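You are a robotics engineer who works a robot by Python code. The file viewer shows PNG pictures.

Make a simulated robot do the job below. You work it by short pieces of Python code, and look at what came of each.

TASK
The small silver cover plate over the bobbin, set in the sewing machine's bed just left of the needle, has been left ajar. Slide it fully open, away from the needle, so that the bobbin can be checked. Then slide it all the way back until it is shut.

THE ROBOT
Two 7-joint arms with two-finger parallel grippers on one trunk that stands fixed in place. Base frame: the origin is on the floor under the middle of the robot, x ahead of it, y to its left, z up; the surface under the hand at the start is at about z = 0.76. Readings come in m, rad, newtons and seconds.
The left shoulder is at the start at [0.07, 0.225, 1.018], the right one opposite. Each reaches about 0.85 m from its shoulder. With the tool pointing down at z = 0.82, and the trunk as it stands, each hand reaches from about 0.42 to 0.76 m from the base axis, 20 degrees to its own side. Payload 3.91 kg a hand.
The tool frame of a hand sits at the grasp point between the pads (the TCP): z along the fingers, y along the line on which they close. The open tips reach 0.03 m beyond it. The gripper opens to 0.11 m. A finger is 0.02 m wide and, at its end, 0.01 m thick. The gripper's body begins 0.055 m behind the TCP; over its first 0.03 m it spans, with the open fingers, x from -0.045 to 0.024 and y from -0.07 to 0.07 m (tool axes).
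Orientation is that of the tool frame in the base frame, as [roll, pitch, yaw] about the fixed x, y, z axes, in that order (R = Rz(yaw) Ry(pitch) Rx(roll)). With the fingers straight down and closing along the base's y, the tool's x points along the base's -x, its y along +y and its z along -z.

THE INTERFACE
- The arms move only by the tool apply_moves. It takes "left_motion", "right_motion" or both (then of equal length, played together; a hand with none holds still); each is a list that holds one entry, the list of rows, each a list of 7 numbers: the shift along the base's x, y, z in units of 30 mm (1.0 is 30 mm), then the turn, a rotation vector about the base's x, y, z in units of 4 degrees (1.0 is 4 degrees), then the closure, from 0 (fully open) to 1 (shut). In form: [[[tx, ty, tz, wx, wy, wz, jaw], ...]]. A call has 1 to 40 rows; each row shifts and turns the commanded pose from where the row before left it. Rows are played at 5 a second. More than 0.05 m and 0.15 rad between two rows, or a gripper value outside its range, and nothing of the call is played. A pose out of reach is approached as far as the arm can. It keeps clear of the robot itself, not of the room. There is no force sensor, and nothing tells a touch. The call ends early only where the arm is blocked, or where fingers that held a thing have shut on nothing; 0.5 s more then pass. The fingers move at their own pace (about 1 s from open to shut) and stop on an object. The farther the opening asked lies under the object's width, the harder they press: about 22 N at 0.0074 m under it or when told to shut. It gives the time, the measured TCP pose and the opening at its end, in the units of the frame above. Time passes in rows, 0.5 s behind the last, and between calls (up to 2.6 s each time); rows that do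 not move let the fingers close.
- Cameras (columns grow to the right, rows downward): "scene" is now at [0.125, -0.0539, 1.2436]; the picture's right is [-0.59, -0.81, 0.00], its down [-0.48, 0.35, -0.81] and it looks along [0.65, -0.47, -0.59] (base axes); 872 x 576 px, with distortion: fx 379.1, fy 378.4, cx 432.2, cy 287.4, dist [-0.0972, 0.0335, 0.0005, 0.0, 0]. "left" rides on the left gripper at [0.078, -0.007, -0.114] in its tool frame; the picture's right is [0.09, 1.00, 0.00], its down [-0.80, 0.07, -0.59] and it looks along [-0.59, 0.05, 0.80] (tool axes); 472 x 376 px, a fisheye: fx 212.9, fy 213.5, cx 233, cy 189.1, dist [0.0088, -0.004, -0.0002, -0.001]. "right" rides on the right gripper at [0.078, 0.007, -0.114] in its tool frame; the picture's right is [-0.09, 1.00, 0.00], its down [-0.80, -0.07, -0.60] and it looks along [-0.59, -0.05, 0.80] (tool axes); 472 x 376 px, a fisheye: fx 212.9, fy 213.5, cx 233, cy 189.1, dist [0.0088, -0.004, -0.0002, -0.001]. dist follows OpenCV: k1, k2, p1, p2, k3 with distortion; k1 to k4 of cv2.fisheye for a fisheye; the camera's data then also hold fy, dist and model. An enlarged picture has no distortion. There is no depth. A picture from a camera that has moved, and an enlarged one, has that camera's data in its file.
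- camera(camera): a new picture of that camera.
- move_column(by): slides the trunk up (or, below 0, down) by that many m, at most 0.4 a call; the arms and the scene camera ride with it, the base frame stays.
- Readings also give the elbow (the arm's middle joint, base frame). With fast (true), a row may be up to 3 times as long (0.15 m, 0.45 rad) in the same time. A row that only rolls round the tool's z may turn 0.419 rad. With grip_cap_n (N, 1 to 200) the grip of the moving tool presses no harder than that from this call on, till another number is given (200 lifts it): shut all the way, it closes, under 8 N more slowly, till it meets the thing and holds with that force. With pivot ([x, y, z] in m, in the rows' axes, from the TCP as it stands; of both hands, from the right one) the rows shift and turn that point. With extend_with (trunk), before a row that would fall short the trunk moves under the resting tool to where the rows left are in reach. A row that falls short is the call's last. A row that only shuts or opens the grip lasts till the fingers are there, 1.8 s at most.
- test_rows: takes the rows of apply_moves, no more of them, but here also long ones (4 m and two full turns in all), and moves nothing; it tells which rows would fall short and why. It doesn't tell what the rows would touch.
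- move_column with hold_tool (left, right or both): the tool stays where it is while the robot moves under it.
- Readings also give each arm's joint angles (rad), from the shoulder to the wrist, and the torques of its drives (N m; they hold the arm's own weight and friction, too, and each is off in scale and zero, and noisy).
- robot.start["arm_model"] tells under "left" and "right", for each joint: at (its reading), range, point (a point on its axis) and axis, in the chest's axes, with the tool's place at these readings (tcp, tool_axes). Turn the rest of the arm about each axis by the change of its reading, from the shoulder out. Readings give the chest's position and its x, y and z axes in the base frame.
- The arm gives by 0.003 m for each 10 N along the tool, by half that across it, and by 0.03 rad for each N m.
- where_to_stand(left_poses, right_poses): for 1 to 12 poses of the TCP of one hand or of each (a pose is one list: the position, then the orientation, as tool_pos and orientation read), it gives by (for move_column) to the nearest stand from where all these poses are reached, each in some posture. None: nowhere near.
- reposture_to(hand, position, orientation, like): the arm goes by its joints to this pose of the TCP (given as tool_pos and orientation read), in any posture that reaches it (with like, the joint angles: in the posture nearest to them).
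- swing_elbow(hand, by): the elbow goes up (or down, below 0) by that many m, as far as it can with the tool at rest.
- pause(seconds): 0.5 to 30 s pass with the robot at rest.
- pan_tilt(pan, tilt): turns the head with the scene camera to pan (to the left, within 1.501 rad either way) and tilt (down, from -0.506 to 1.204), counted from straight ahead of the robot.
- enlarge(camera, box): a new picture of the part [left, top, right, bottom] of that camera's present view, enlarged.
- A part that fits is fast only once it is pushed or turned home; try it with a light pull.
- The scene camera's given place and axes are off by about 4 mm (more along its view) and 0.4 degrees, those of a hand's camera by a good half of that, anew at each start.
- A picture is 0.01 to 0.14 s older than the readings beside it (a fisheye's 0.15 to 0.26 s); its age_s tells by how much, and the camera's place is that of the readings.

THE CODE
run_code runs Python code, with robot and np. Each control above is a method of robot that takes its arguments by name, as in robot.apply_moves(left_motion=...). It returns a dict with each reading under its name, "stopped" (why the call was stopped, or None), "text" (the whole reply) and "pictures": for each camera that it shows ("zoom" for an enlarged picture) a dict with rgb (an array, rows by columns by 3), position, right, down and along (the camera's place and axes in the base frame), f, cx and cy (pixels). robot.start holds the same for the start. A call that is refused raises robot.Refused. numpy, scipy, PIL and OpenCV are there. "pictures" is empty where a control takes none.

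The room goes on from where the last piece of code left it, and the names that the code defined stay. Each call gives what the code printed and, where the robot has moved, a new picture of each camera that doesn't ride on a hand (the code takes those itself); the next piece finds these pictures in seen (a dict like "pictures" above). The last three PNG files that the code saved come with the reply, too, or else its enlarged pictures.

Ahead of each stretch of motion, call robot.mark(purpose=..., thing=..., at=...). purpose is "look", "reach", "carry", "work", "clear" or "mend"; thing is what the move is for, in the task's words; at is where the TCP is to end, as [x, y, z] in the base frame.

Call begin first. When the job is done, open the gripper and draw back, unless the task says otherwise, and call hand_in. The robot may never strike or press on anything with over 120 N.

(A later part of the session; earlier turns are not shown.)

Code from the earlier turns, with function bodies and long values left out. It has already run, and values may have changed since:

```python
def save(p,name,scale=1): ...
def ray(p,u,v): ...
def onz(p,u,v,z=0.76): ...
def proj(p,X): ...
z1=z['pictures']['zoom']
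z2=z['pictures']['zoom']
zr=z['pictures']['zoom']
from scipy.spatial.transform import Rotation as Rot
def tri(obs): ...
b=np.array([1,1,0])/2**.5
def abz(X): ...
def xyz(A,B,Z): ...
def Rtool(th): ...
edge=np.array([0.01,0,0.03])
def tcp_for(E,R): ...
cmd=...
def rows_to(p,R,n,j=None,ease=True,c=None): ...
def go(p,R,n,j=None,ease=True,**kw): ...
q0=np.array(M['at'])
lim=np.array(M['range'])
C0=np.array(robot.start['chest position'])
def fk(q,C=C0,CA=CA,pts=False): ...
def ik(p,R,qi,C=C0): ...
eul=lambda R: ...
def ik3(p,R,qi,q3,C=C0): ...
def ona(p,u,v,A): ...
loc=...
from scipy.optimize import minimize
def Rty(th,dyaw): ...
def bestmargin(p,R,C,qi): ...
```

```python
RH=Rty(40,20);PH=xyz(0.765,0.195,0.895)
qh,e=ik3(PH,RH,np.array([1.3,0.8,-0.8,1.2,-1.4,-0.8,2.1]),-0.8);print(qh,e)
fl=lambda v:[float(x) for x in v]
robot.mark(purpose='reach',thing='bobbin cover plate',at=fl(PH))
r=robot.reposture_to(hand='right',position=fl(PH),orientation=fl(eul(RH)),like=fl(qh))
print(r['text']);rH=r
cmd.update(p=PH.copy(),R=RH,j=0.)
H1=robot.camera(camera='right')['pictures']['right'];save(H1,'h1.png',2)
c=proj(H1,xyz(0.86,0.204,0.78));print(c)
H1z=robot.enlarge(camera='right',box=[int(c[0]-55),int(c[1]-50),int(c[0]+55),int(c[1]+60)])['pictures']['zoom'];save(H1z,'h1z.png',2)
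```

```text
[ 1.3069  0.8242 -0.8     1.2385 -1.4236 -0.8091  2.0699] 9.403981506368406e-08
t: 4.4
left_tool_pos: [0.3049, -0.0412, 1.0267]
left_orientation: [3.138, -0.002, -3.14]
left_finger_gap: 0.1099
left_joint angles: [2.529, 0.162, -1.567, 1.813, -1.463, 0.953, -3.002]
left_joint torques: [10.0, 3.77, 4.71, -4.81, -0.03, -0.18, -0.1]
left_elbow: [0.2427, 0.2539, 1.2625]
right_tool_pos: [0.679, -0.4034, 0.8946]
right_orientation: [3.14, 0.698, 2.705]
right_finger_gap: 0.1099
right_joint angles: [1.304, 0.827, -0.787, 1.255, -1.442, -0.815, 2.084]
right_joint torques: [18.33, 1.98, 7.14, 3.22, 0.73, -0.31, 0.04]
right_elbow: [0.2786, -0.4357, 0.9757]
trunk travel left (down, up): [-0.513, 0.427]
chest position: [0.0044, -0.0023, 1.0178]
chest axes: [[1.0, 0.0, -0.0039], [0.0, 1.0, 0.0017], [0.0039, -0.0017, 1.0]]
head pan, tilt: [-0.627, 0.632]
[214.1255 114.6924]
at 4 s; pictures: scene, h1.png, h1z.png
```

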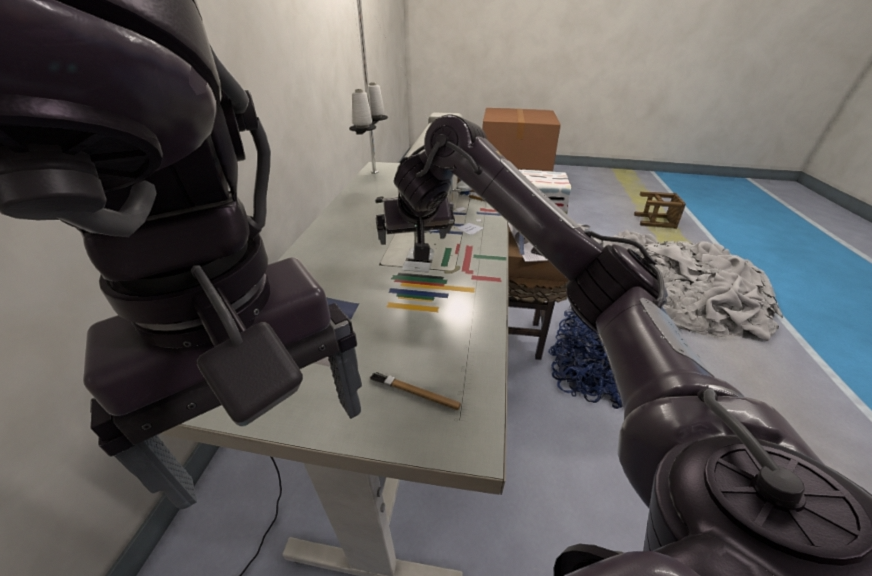

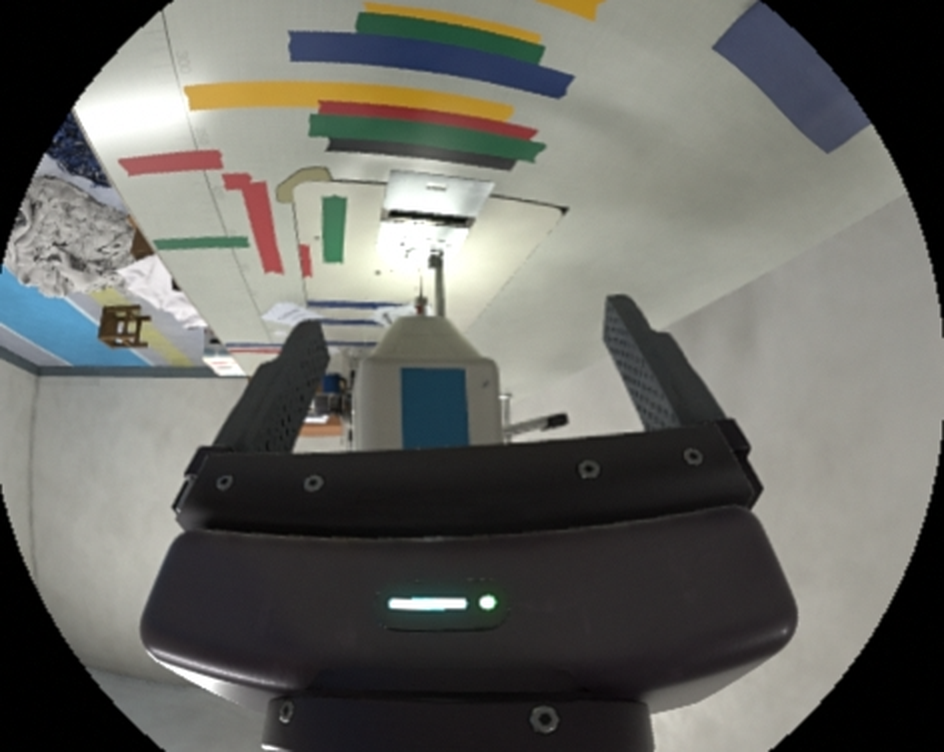

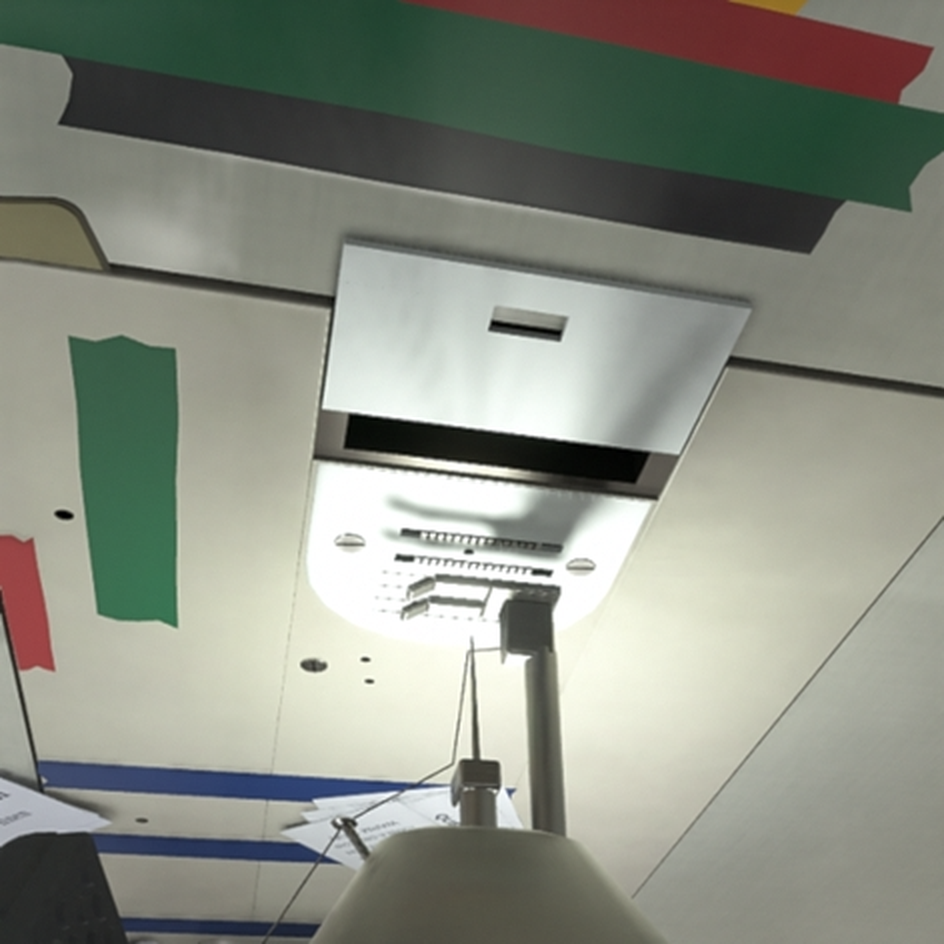

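```python
h=lambda uv:(uv[0]/2-.25,uv[1]/2-.25)
H1pts=dict(FL=(680,455),FR=(323,408),NL=(751,308),NR=(343,243),npL=(655,499),npR=(315,461),hole=(468,551))
Spts=dict(FL=(248,290),FR=(630,321),NL=(197,420),NR=(594,453),npL=(272,242),npR=(646,272),hole=(482,185))
for n in H1pts:
    X,e=tri([(H1z,*h(H1pts[n])),(z1,*Spts[n])])
    print(n,abz(onz(H1z,*h(H1pts[n]),z=0.763)),abz(X),e)
H1h=robot.enlarge(camera='right',box=[160,135,270,235])['pictures']['zoom'];save(H1h,'h1h.png',2)
H1t=robot.enlarge(camera='right',box=[70,0,200,100])['pictures']['zoom'];save(H1t,'h1t.png',2)
for s,r_ in [((439,385),(401,368)),((383,382),(465,369))]:
    X,e=tri([(z2,*s),(H1,*h(r_))]);print(abz(X),e)
```

```text
FL [0.8647 0.2389 0.763 ] [0.8326 0.2262 0.7852] [0.0019, 0.0019]
FR [0.8645 0.1757 0.763 ] [0.8958 0.1771 0.7412] [0.0019, 0.0019]
NL [0.827  0.2386 0.763 ] [0.8131 0.231  0.7735] [0.0023, 0.0023]
NR [0.8271 0.1755 0.763 ] [0.8412 0.1748 0.7517] [0.0024, 0.0024]
npL [0.8784 0.2383 0.763 ] [0.8299 0.221  0.7958] [0.0015, 0.0015]
npR [0.8793 0.1755 0.763 ] [0.9223 0.1781 0.7342] [0.0015, 0.0015]
hole [0.9022 0.2069 0.763 ] [0.946  0.2128 0.7352] [0.0026, 0.0026]
[0.8672 0.1852 0.8675] [0.0021, 0.0021]
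[0.8564 0.2199 0.8713] [0.0014, 0.0014]
at 4 s; pictures: h1h.png, h1t.png
```

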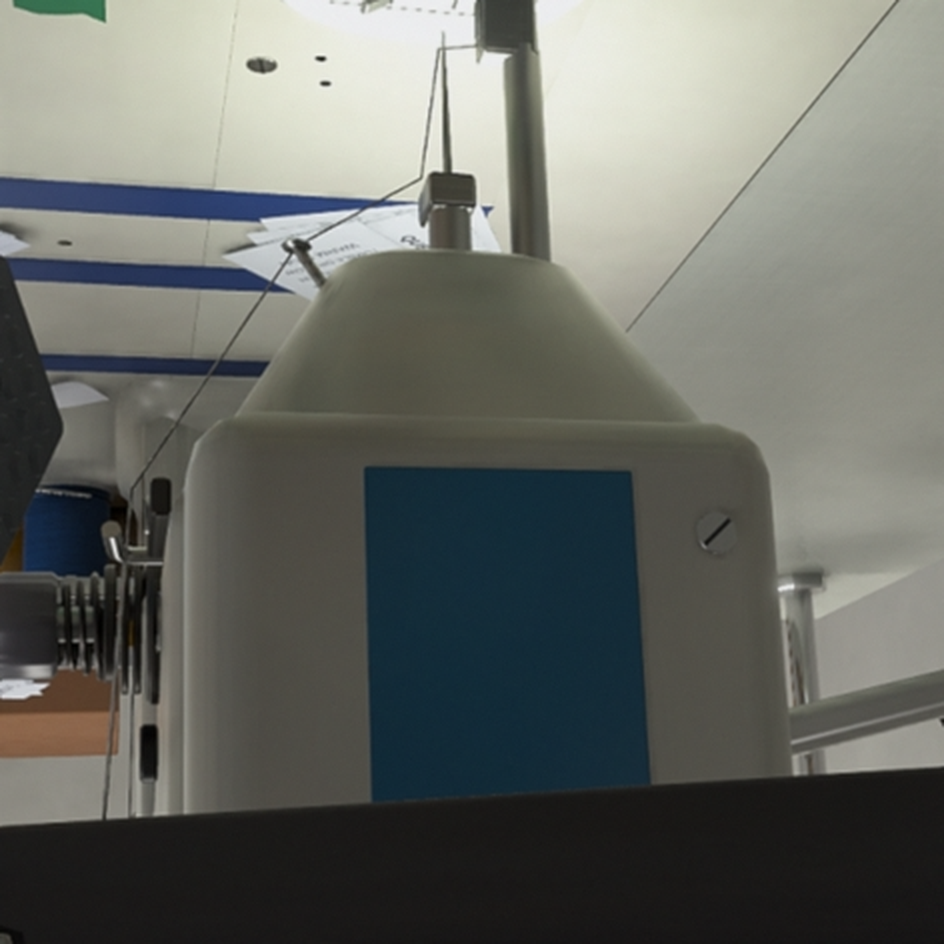

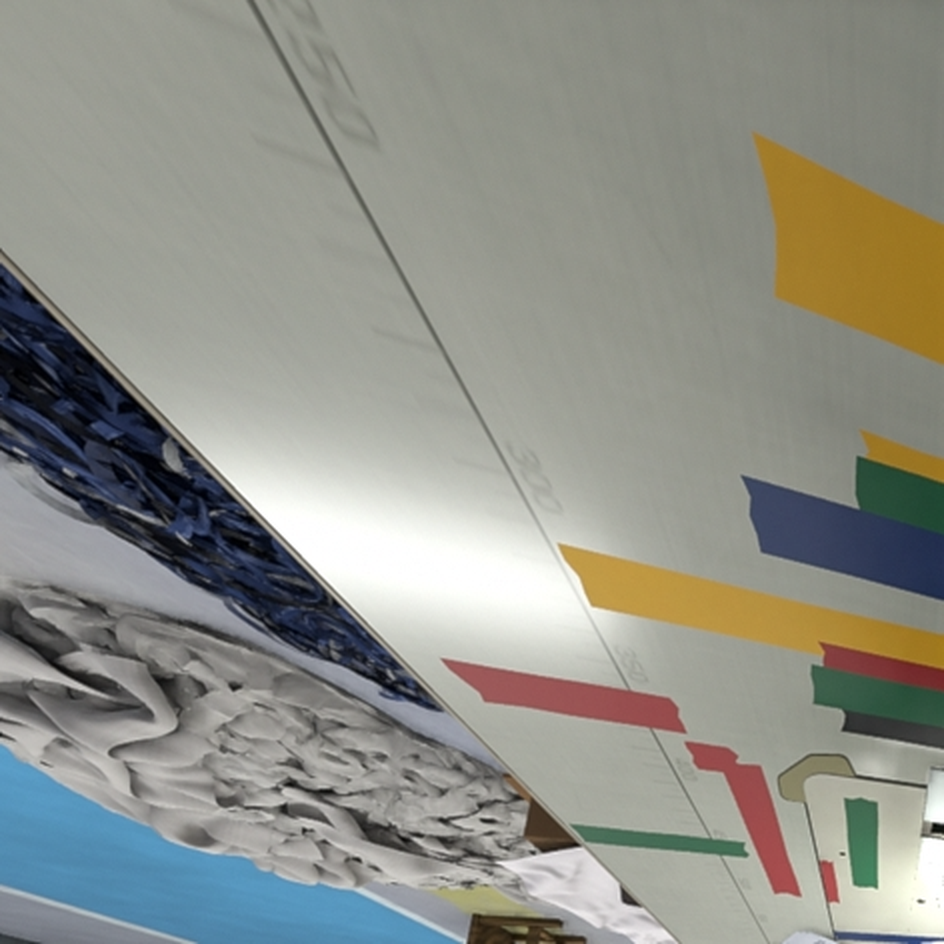

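```python
for r0,r1 in [((635,463),(752,131)),((604,491),(776,297)),((513,525),(741,475)),((486,551),(761,552)),((339,499),(558,543)),((316,524),(591,607)),((127,499),(441,658)),((109,529),(484,702)),((274,614),(686,733)),((607,540),(860,430))]:
    X,e=tri([(zr,*h(r0)),(H1t,*h(r1))]);print(abz(X),e)
for s,r_ in [((439,385),(364,466)),((383,382),(631,471)),((367,368),(717,532))]:
    X,e=tri([(z2,*s),(H1h,*h(r_))]);print(abz(X),e)
R45=Rtool(45)
Pa=tcp_for(xyz(0.849,0.207,0.775),R45);Pb=tcp_for(xyz(0.80,0.207,0.76),R45);Pc=tcp_for(xyz(0.866,0.207,0.76),R45)
rows=rows_to(Pa,R45,10,1.)+rows_to(Pb,R45,5,c=dict(p=Pa,R=R45,j=1.))+rows_to(Pc,R45,5,c=dict(p=Pb,R=R45,j=1.))
print(robot.test_rows(right_motion=[[fl(w) for w in rows]])['text'])
for P in (Pa,Pb,Pc): print(ik3(P,R45,qh,-0.8))
F1=robot.enlarge(camera='right',box=[120,140,190,210])['pictures']['zoom'];save(F1,'f1.png',2)
F2=robot.enlarge(camera='right',box=[280,130,350,200])['pictures']['zoom'];save(F2,'f2.png',2)
```

```text
[0.6893 0.1331 0.7641] [0.0007, 0.0007]
[0.7059 0.1336 0.7634] [0.001, 0.001]
[0.7371 0.1197 0.7637] [0.0006, 0.0006]
[0.7538 0.1206 0.7628] [0.001, 0.001]
[0.7658 0.0674 0.7629] [0.0002, 0.0002]
[0.781  0.0677 0.7636] [0.0011, 0.0011]
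[0.8118 0.0121 0.7635] [0.0003, 0.0003]
[0.8274 0.014  0.7642] [0.0005, 0.0005]
[0.8241 0.0792 0.7665] [0.0007, 0.0007]
[0.7215 0.149  0.7637] [0.0005, 0.0005]
[0.8665 0.1851 0.8679] [0.0021, 0.0021]
[0.8545 0.2196 0.8722] [0.0016, 0.0016]
[0.8542 0.2305 0.881 ] [0.0023, 0.0023]
every row is in reach
(array([ 1.1667,  0.6445, -0.8   ,  0.9153, -0.8431, -1.0744,  1.8273]), np.float64(1.5006405493519148e-12))
(array([ 1.0851,  0.6936, -0.8   ,  1.1283, -1.0288, -1.1407,  2.0896]), np.float64(1.2639897211354012e-09))
(array([ 1.1625,  0.6132, -0.8   ,  0.8215, -0.7133, -1.0337,  1.6982]), np.float64(1.0877205305025973e-10))
at 4 s; pictures: scene, f1.png, f2.png
```

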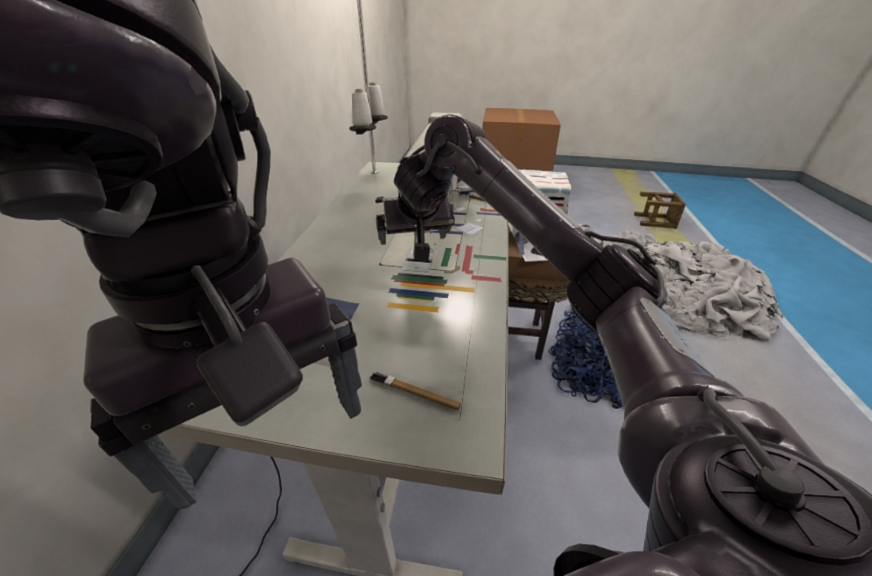

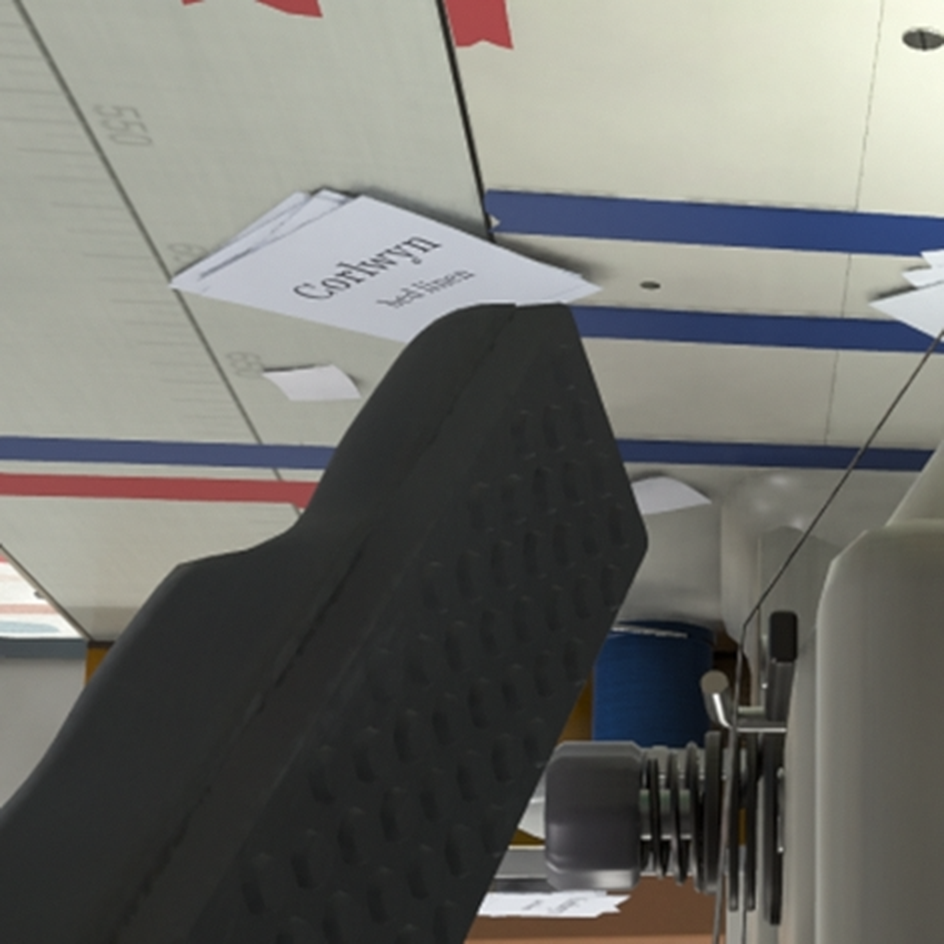

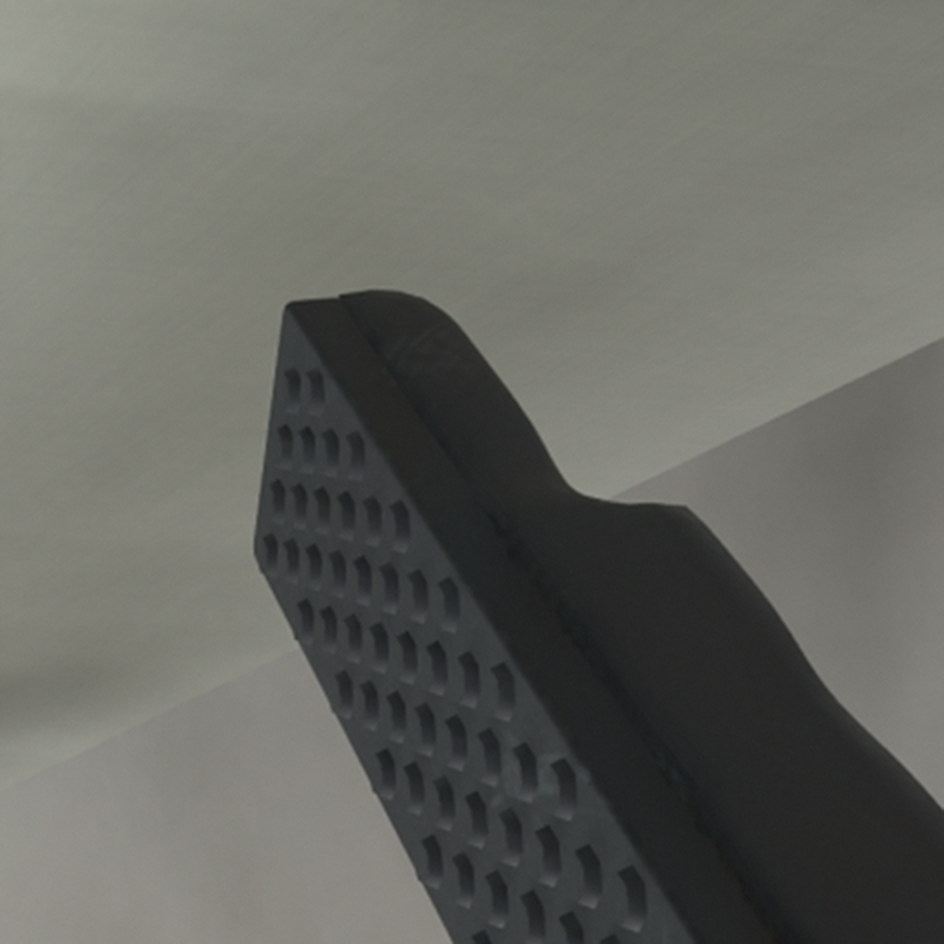

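```python
def pose(r): return np.array(r['right_tool_pos']),Rot.from_euler('xyz',r['right_orientation']).as_matrix()
pH_,RH_=pose(rH)
for (u1,u2) in (((567,302),(286,303)),((649,545),(253,556))):
    o,d1=ray(F1,*h(u1));_,d2=ray(F2,*h(u2));o=RH_.T@(o-pH_);d1=RH_.T@d1;d2=RH_.T@d2
    t=np.linalg.lstsq(np.c_[-d1,d2],np.array([0,0.1099,0]),rcond=None)[0];print(o+t[0]*d1,o+t[1]*d2)
Pa=tcp_for(xyz(0.845,0.206,0.778),R45)
robot.mark(purpose='reach',thing='bobbin cover plate',at=fl(Pa))
rA=go(Pa,R45,11,1.)
def look(name,X=(0.85,0.206,0.767),w=62):
    H=robot.camera(camera='right')['pictures']['right'];save(H,name+'.png',2)
    c=proj(H,xyz(*X))
    Z=robot.enlarge(camera='right',box=[int(c[0]-w),int(c[1]-w),int(c[0]+w),int(c[1]+w)])['pictures']['zoom'];save(Z,name+'z.png',2)
    return H,Z
H2,H2z=look('h2')
```

```text
[ 0.0076 -0.0569  0.0271] [0.0075 0.053  0.0271]
[-0.0116 -0.057   0.0272] [-0.0117  0.0529  0.0271]
t: 7.1
left_tool_pos: [0.3049, -0.0411, 1.0268]
left_orientation: [3.138, -0.002, -3.14]
left_finger_gap: 0.1099
left_joint angles: [2.529, 0.162, -1.566, 1.813, -1.463, 0.953, -3.0]
left_joint torques: [10.09, 3.62, 4.77, -4.75, 0.0, -0.16, -0.09]
left_elbow: [0.2427, 0.2539, 1.2625]
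right_tool_pos: [0.7322, -0.4413, 0.8055]
right_orientation: [-3.14, 0.783, 2.357]
right_finger_gap: 0.0
right_joint angles: [1.253, 0.677, -0.953, 0.932, -0.972, -1.002, 2.019]
right_joint torques: [19.4, 3.19, 6.42, 4.23, 0.78, -0.15, 0.01]
right_elbow: [0.3067, -0.4009, 0.9533]
right joints allow a turn about the tool's z of: [4.363, -5.934]
trunk travel left (down, up): [-0.513, 0.427]
chest position: [0.0047, -0.0021, 1.0178]
chest axes: [[1.0, 0.0, -0.0042], [0.0, 1.0, 0.0016], [0.0042, -0.0016, 1.0]]
head pan, tilt: [-0.627, 0.632]
stopped None err abz [-0.0011 -0.0003 -0.0008]
at 7 s; pictures: scene, h2.png, h2z.png
```

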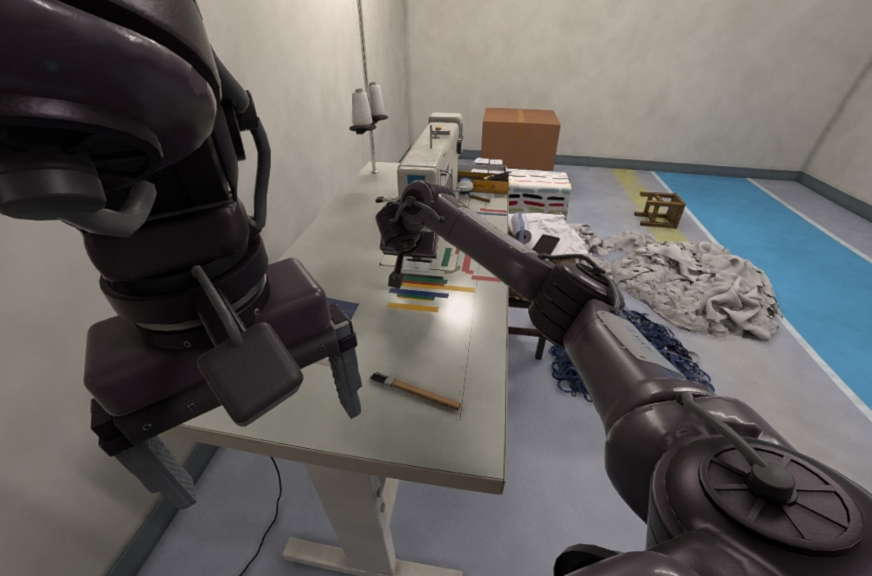

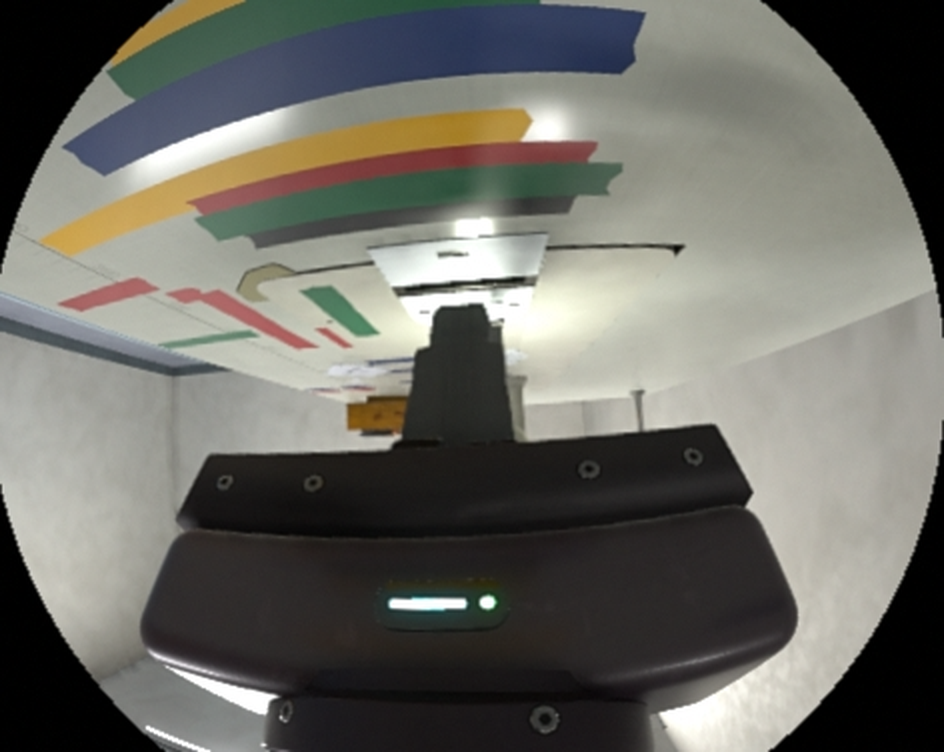

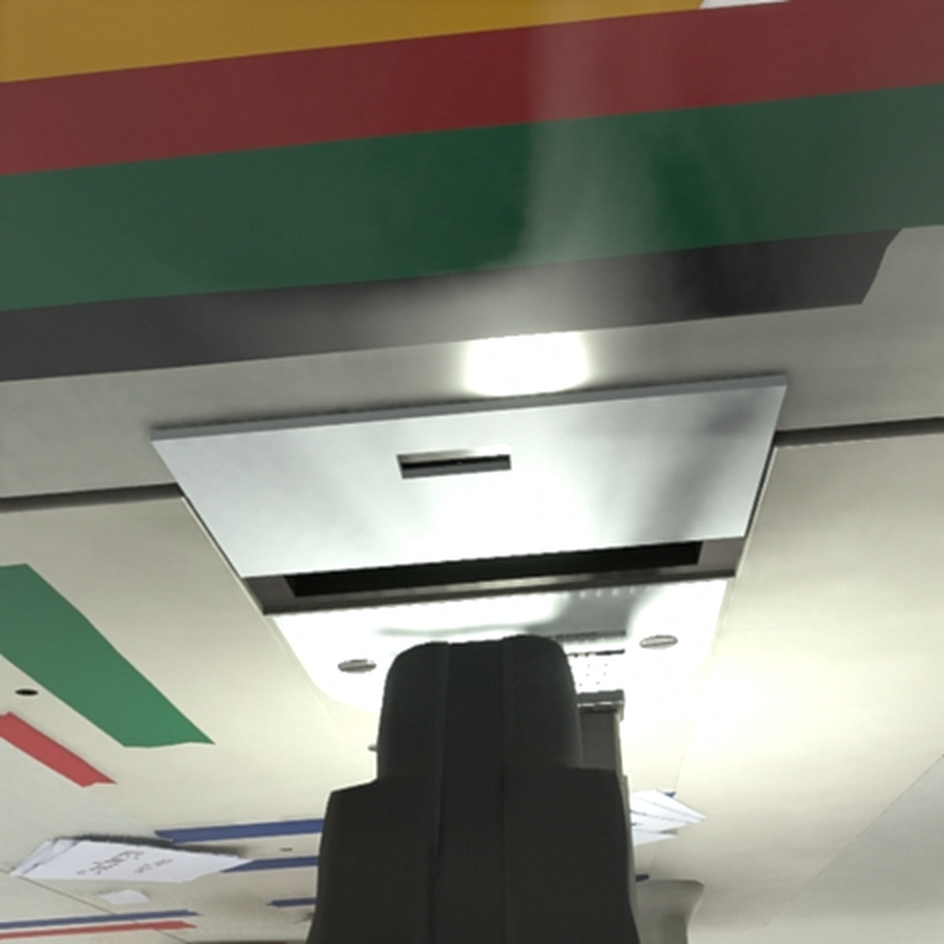

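```python
H2pts=dict(FL=(745,536),FR=(244,578),NL=(786,385),NR=(151,441),npL=(730,577),npR=(269,615))
for n in H2pts:
    X,e=tri([(H1z,*h(H1pts[n])),(H2z,*h(H2pts[n]))]);print(n,abz(X),e)
pA_,RA_=pose(rA)
for e_ in ([0.0076,-0.002,0.0271],[0.01,0,0.03]):
    E=pA_+RA_@np.array(e_);print(abz(E),proj(H2z,E)*2)
print(abz(H2z['position']))
```

```text
FL [0.8596 0.2371 0.767 ] [0.0001, 0.0001]
FR [0.8605 0.1756 0.7664] [0.0005, 0.0005]
NL [0.8225 0.2368 0.7672] [0.0002, 0.0002]
NR [0.8239 0.1754 0.7663] [0.0004, 0.0004]
npL [0.873  0.2366 0.7669] [0.0002, 0.0002]
npR [0.8755 0.1755 0.766 ] [0.0004, 0.0004]
[0.8435 0.2037 0.7809] [461.8967 624.5376]
[0.8439 0.2057 0.7772] [478.3959 591.2084]
[0.6961 0.2135 0.8324]
at 7 s; pictures: none, as the robot has not moved
```

```python
def jac(r):
    q=np.array(r['right_joint angles']);p,R,P=fk(q,pts=True);E=p+R@edge
    return np.array([abz(np.cross(ax,E-pt)) for pt,ax in P])
def force(r,ref):
    dt=np.array(r['right_joint torques'])-np.array(ref['right_joint torques']);J=jac(r)
    w=np.array([1,1,1,1,3,3,3.])
    F=np.linalg.lstsq(J*w[:,None],dt*w,rcond=None)[0];print('dtau',dt,'F',F)
    p,R=pose(r);print('tip',abz(p+R@edge),'cmd',abz(cmd['p']+cmd['R']@edge))
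print(jac(rA))
P=cmd['p']+xyz(0.001,0,-0.017)
robot.mark(purpose='reach',thing='bobbin cover plate',at=fl(P))
rB=go(P,R45,5);force(rB,rA)
H3,H3z=look('h3')
```

```text
[[ 0.1667  0.1668  0.6699]
 [ 0.351  -0.6534  0.0704]
 [ 0.0576  0.0737  0.2529]
 [-0.1761  0.3478  0.2007]
 [ 0.1261  0.0924  0.1203]
 [-0.0706  0.1982 -0.0645]
 [-0.      0.01   -0.    ]]
t: 8.5
left_tool_pos: [0.3046, -0.041, 1.0269]
left_orientation: [3.138, -0.002, -3.14]
left_finger_gap: 0.1099
left_joint angles: [2.529, 0.162, -1.566, 1.813, -1.463, 0.953, -3.0]
left_joint torques: [9.56, 3.43, 4.48, -4.99, 0.04, -0.2, -0.13]
left_elbow: [0.2427, 0.2539, 1.2625]
right_tool_pos: [0.7342, -0.4424, 0.7903]
right_orientation: [-3.141, 0.787, 2.358]
right_finger_gap: 0.0
right_joint angles: [1.229, 0.677, -0.974, 0.929, -0.92, -0.986, 2.004]
right_joint torques: [17.78, 3.49, 5.61, 3.27, 0.7, -0.02, -0.06]
right_elbow: [0.2998, -0.4002, 0.947]
right joints allow a turn about the tool's z of: [5.236, -5.934]
trunk travel left (down, up): [-0.513, 0.427]
chest position: [0.0043, -0.002, 1.0179]
chest axes: [[1.0, 0.0, -0.0038], [0.0, 1.0, 0.0015], [0.0038, -0.0015, 1.0]]
head pan, tilt: [-0.627, 0.632]
stopped None err abz [0.0001 0.0003 0.001 ]
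dtau [-1.62  0.3  -0.81 -0.96 -0.08  0.13 -0.07] F [ 2.2586  0.3736 -3.2456]
tip [0.8462 0.2063 0.762 ] cmd [0.846 0.206 0.761]
at 8 s; pictures: scene, h3.png, h3z.png
```

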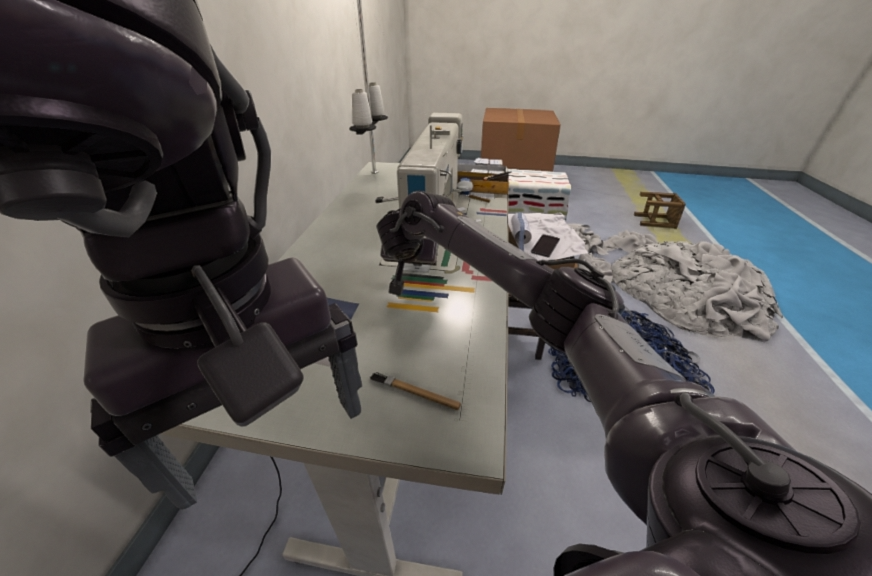

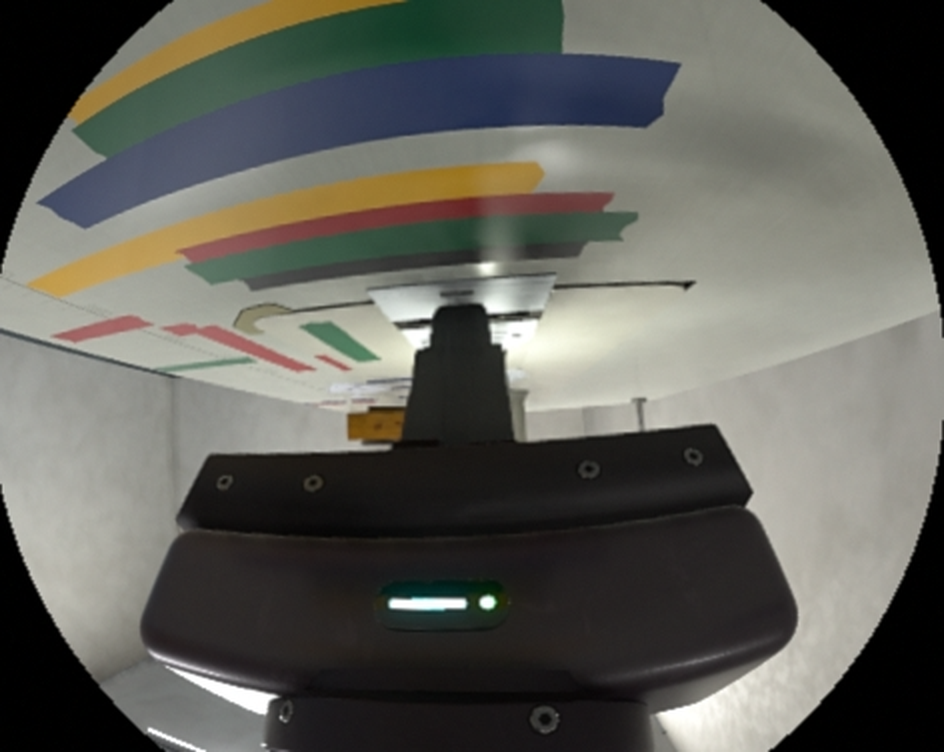

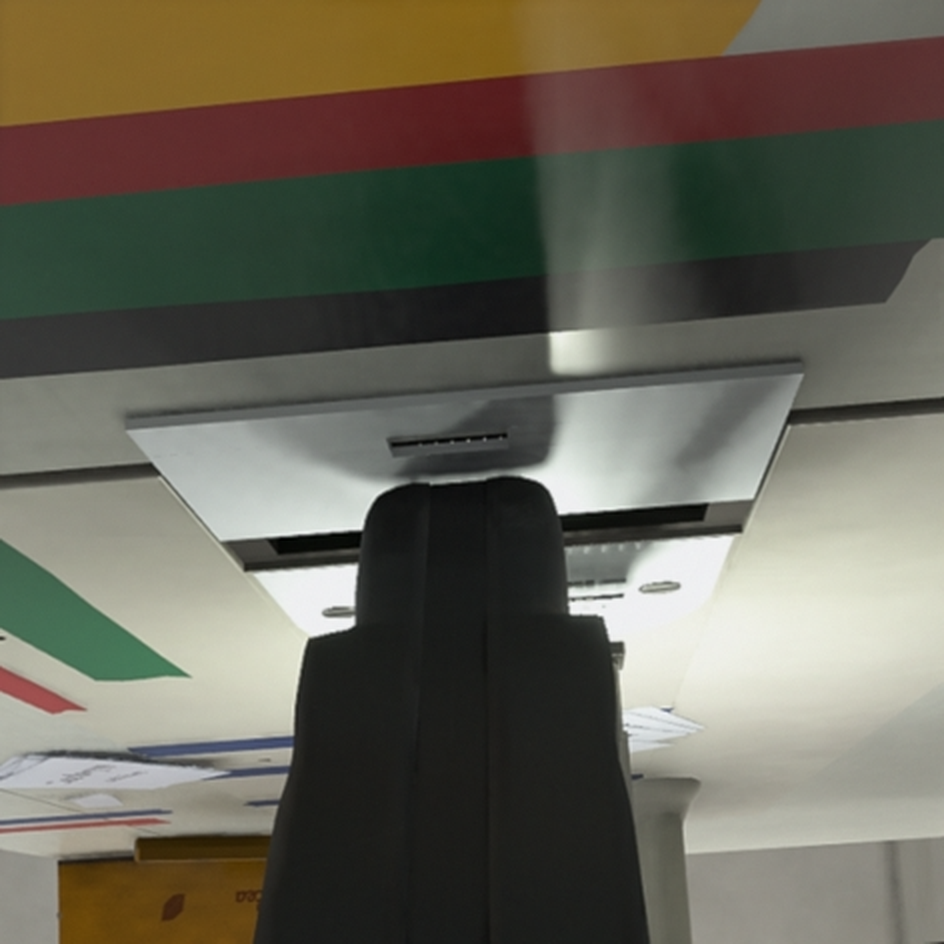

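```python
def path(segs,**kw):
    c=dict(cmd);rows=[]
    for p,n in segs:
        rows+=rows_to(p,c['R'],n,c=c);c['p']=p
    r=robot.apply_moves(right_motion=[[fl(w) for w in rows]],**kw);cmd.update(c)
    print(r['t'],r['stopped'],r['right_joint angles'],r['right_orientation']);return r
P1_=cmd['p']+xyz(0,0,-0.002);P2_=P1_+xyz(-0.026,0,0)
robot.mark(purpose='work',thing='bobbin cover plate',at=fl(P2_))
rC=path([(P1_,1),(P2_,7)]);force(rC,rA)
H4,H4z=look('h4',X=(0.83,0.206,0.767))
```

```text
10.5 None [1.199, 0.71, -0.965, 1.049, -1.014, -1.028, 2.131] [3.14, 0.791, 2.353]
dtau [-4.03 -0.88 -0.72 -1.02 -0.83  0.3   0.01] F [-1.8708 -0.8024 -4.8554]
tip [0.8201 0.2065 0.7618] cmd [0.82  0.206 0.759]
at 10 s; pictures: scene, h4.png, h4z.png
```

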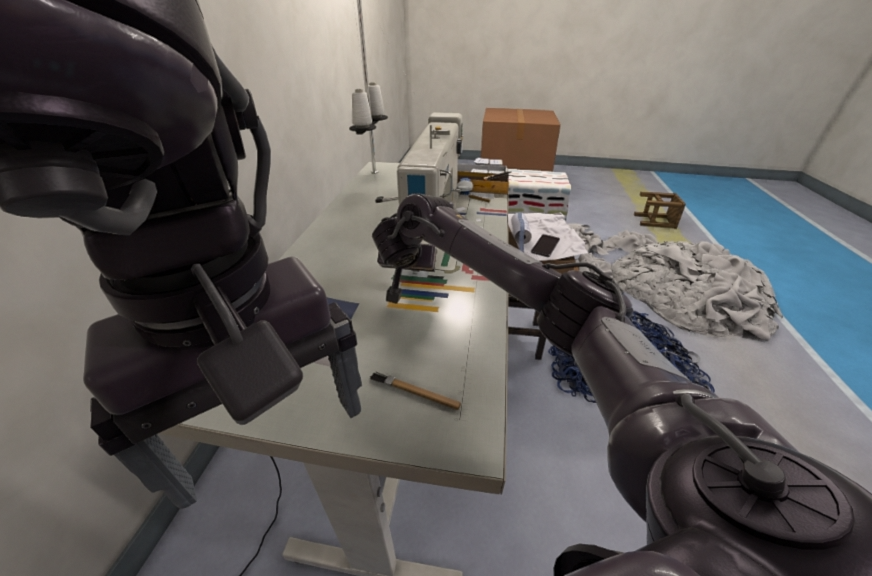

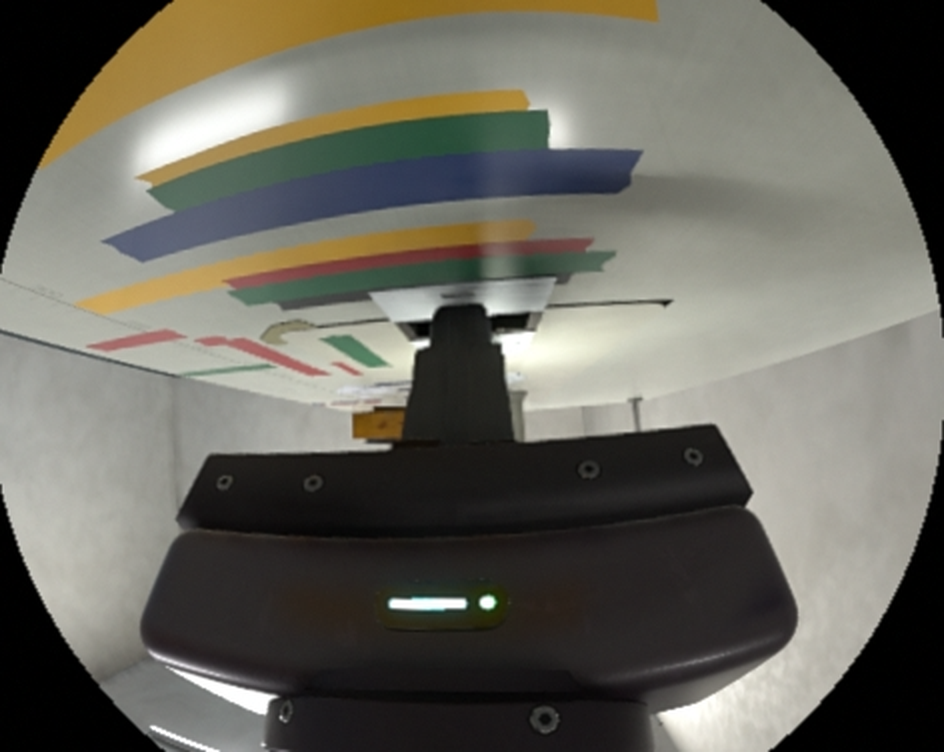

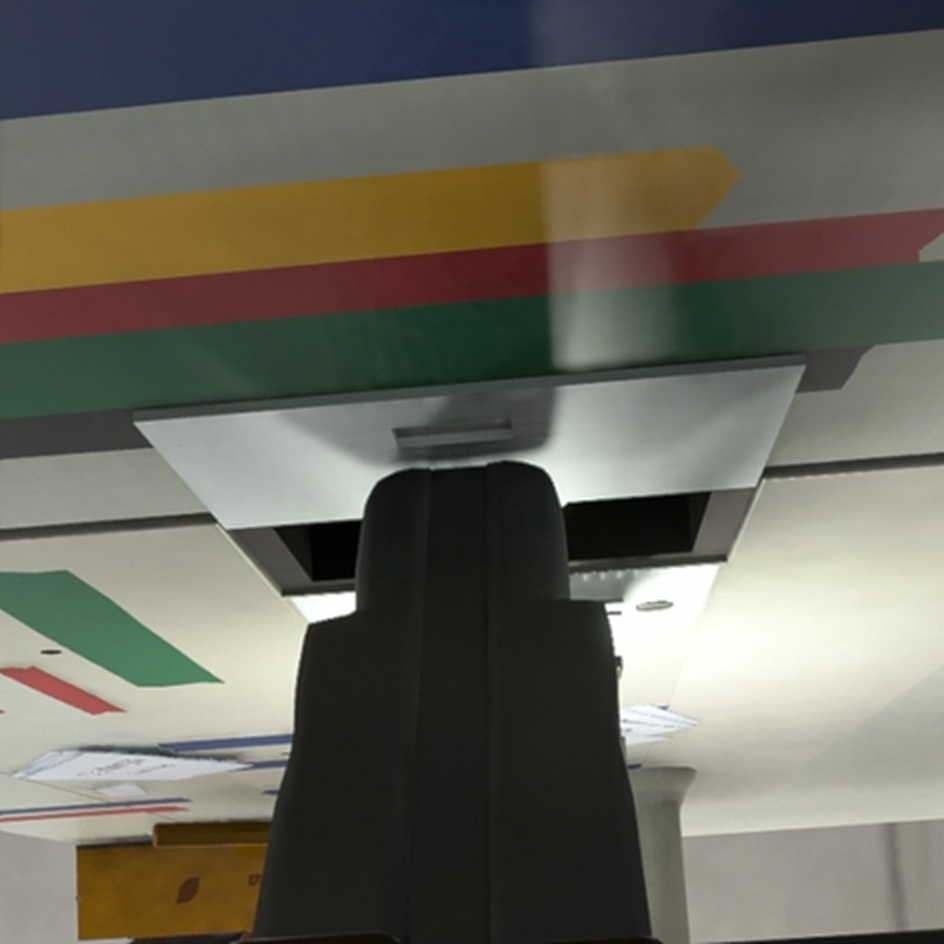

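```python
def edge_a(p,uL,uR,W=0.0615):
    o,d1=ray(p,*h(uL));_,d2=ray(p,*h(uR))
    t=np.linalg.lstsq(np.c_[d1,-d2],b*W,rcond=None)[0];return abz(o+(t[0]*d1+t[1]*d2)/2)
print('H2',edge_a(H2z,(786,385),(151,441)),edge_a(H2z,(745,536),(244,578)),edge_a(H2z,(730,577),(269,615)))
print('H3',edge_a(H3z,(804,372),(125,430)),edge_a(H3z,(753,499),(220,543)),edge_a(H3z,(738,533),(249,573)))
print('H4',edge_a(H4z,(805,364),(133,422)),edge_a(H4z,(757,486),(227,531)),edge_a(H4z,(724,561),(286,597)))
S4=robot.enlarge(camera='scene',box=[385,240,455,290])['pictures']['zoom'];save(S4,'s4.png')
c=proj(H4,xyz(0.83,0.206,0.767))
bxL=[250,130,295,175];bxR=[178,138,223,183]
H4L=robot.enlarge(camera='right',box=bxL)['pictures']['zoom'];save(H4L,'h4l.png',2)
H4R=robot.enlarge(camera='right',box=bxR)['pictures']['zoom'];save(H4R,'h4r.png',2)
```

```text
H2 [0.8239 0.2064 0.7666] [0.861  0.2066 0.7665] [0.8761 0.2064 0.7659]
H3 [0.8218 0.2061 0.7658] [0.8586 0.206  0.7659] [0.874  0.2061 0.7654]
H4 [0.7998 0.2069 0.7657] [0.8363 0.2072 0.7658] [0.8724 0.2072 0.7654]
at 10 s; pictures: s4.png, h4l.png, h4r.png
```

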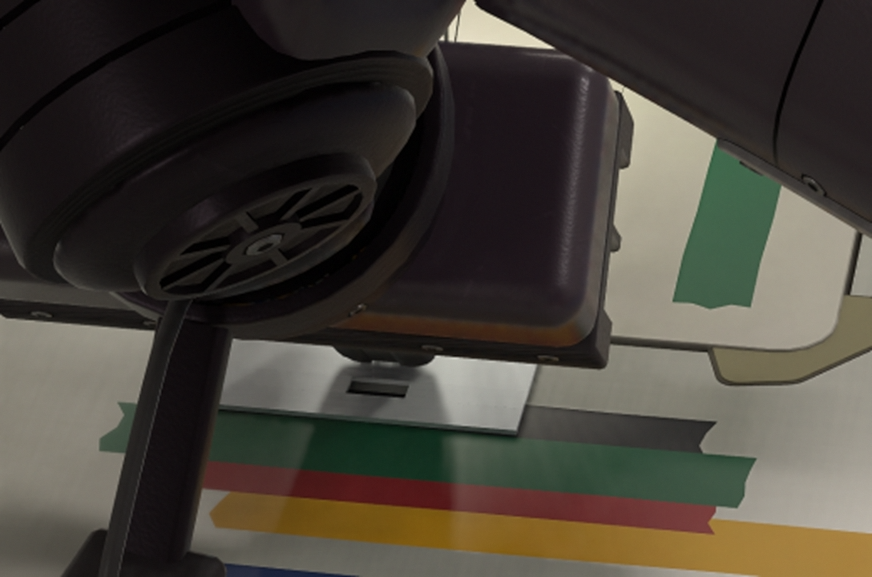

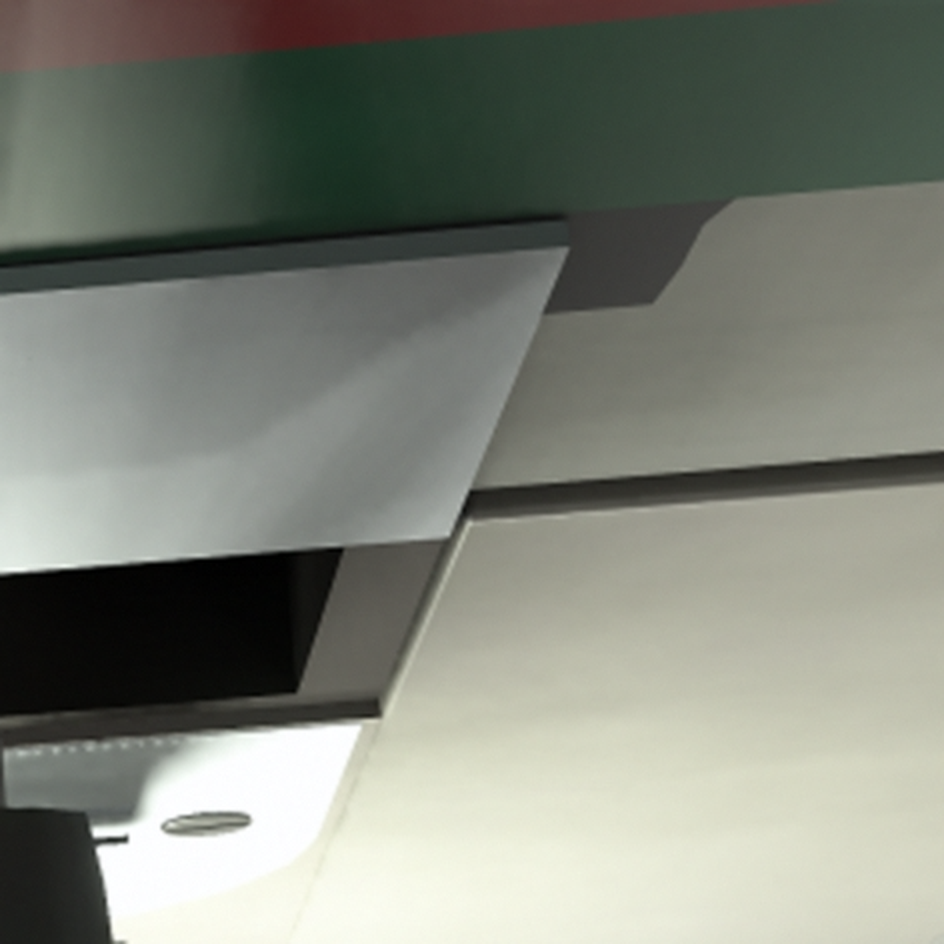

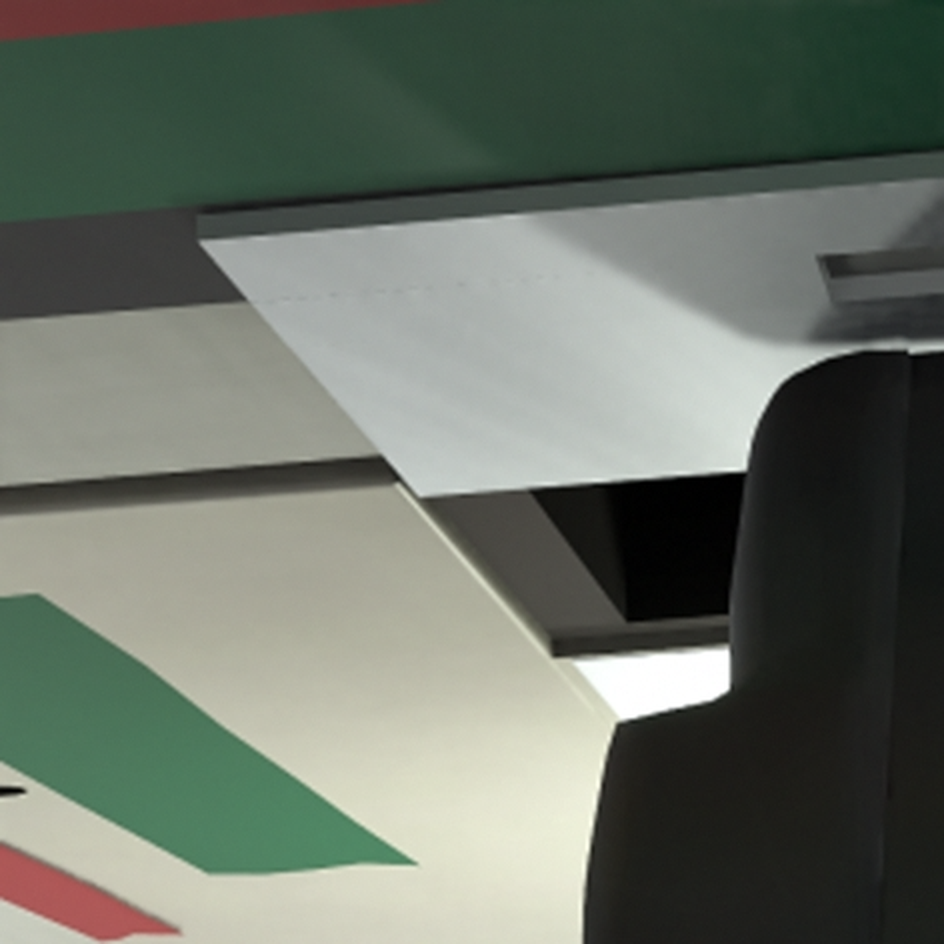

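```python
P2_=cmd['p']+xyz(-0.0045,0,-0.0007)
robot.mark(purpose='work',thing='bobbin cover plate',at=fl(P2_))
rD=path([(P2_,3)]);force(rD,rA)
H5,H5z=look('h5',X=(0.83,0.206,0.767))
S5=robot.enlarge(camera='scene',box=[385,240,455,290])['pictures']['zoom'];save(S5,'s5.png')
H5L=robot.enlarge(camera='right',box=bxL)['pictures']['zoom'];save(H5L,'h5l.png',2)
```

```text
11.3 None [1.19, 0.716, -0.958, 1.07, -1.028, -1.04, 2.149] [3.139, 0.792, 2.351]
dtau [-5.41 -0.71 -1.2  -1.28 -1.12  0.41  0.01] F [-2.4076 -1.406  -6.5446]
tip [0.8167 0.2057 0.7615] cmd [0.8155 0.206  0.7583]
at 11 s; pictures: scene, h5z.png, s5.png, h5l.png
```

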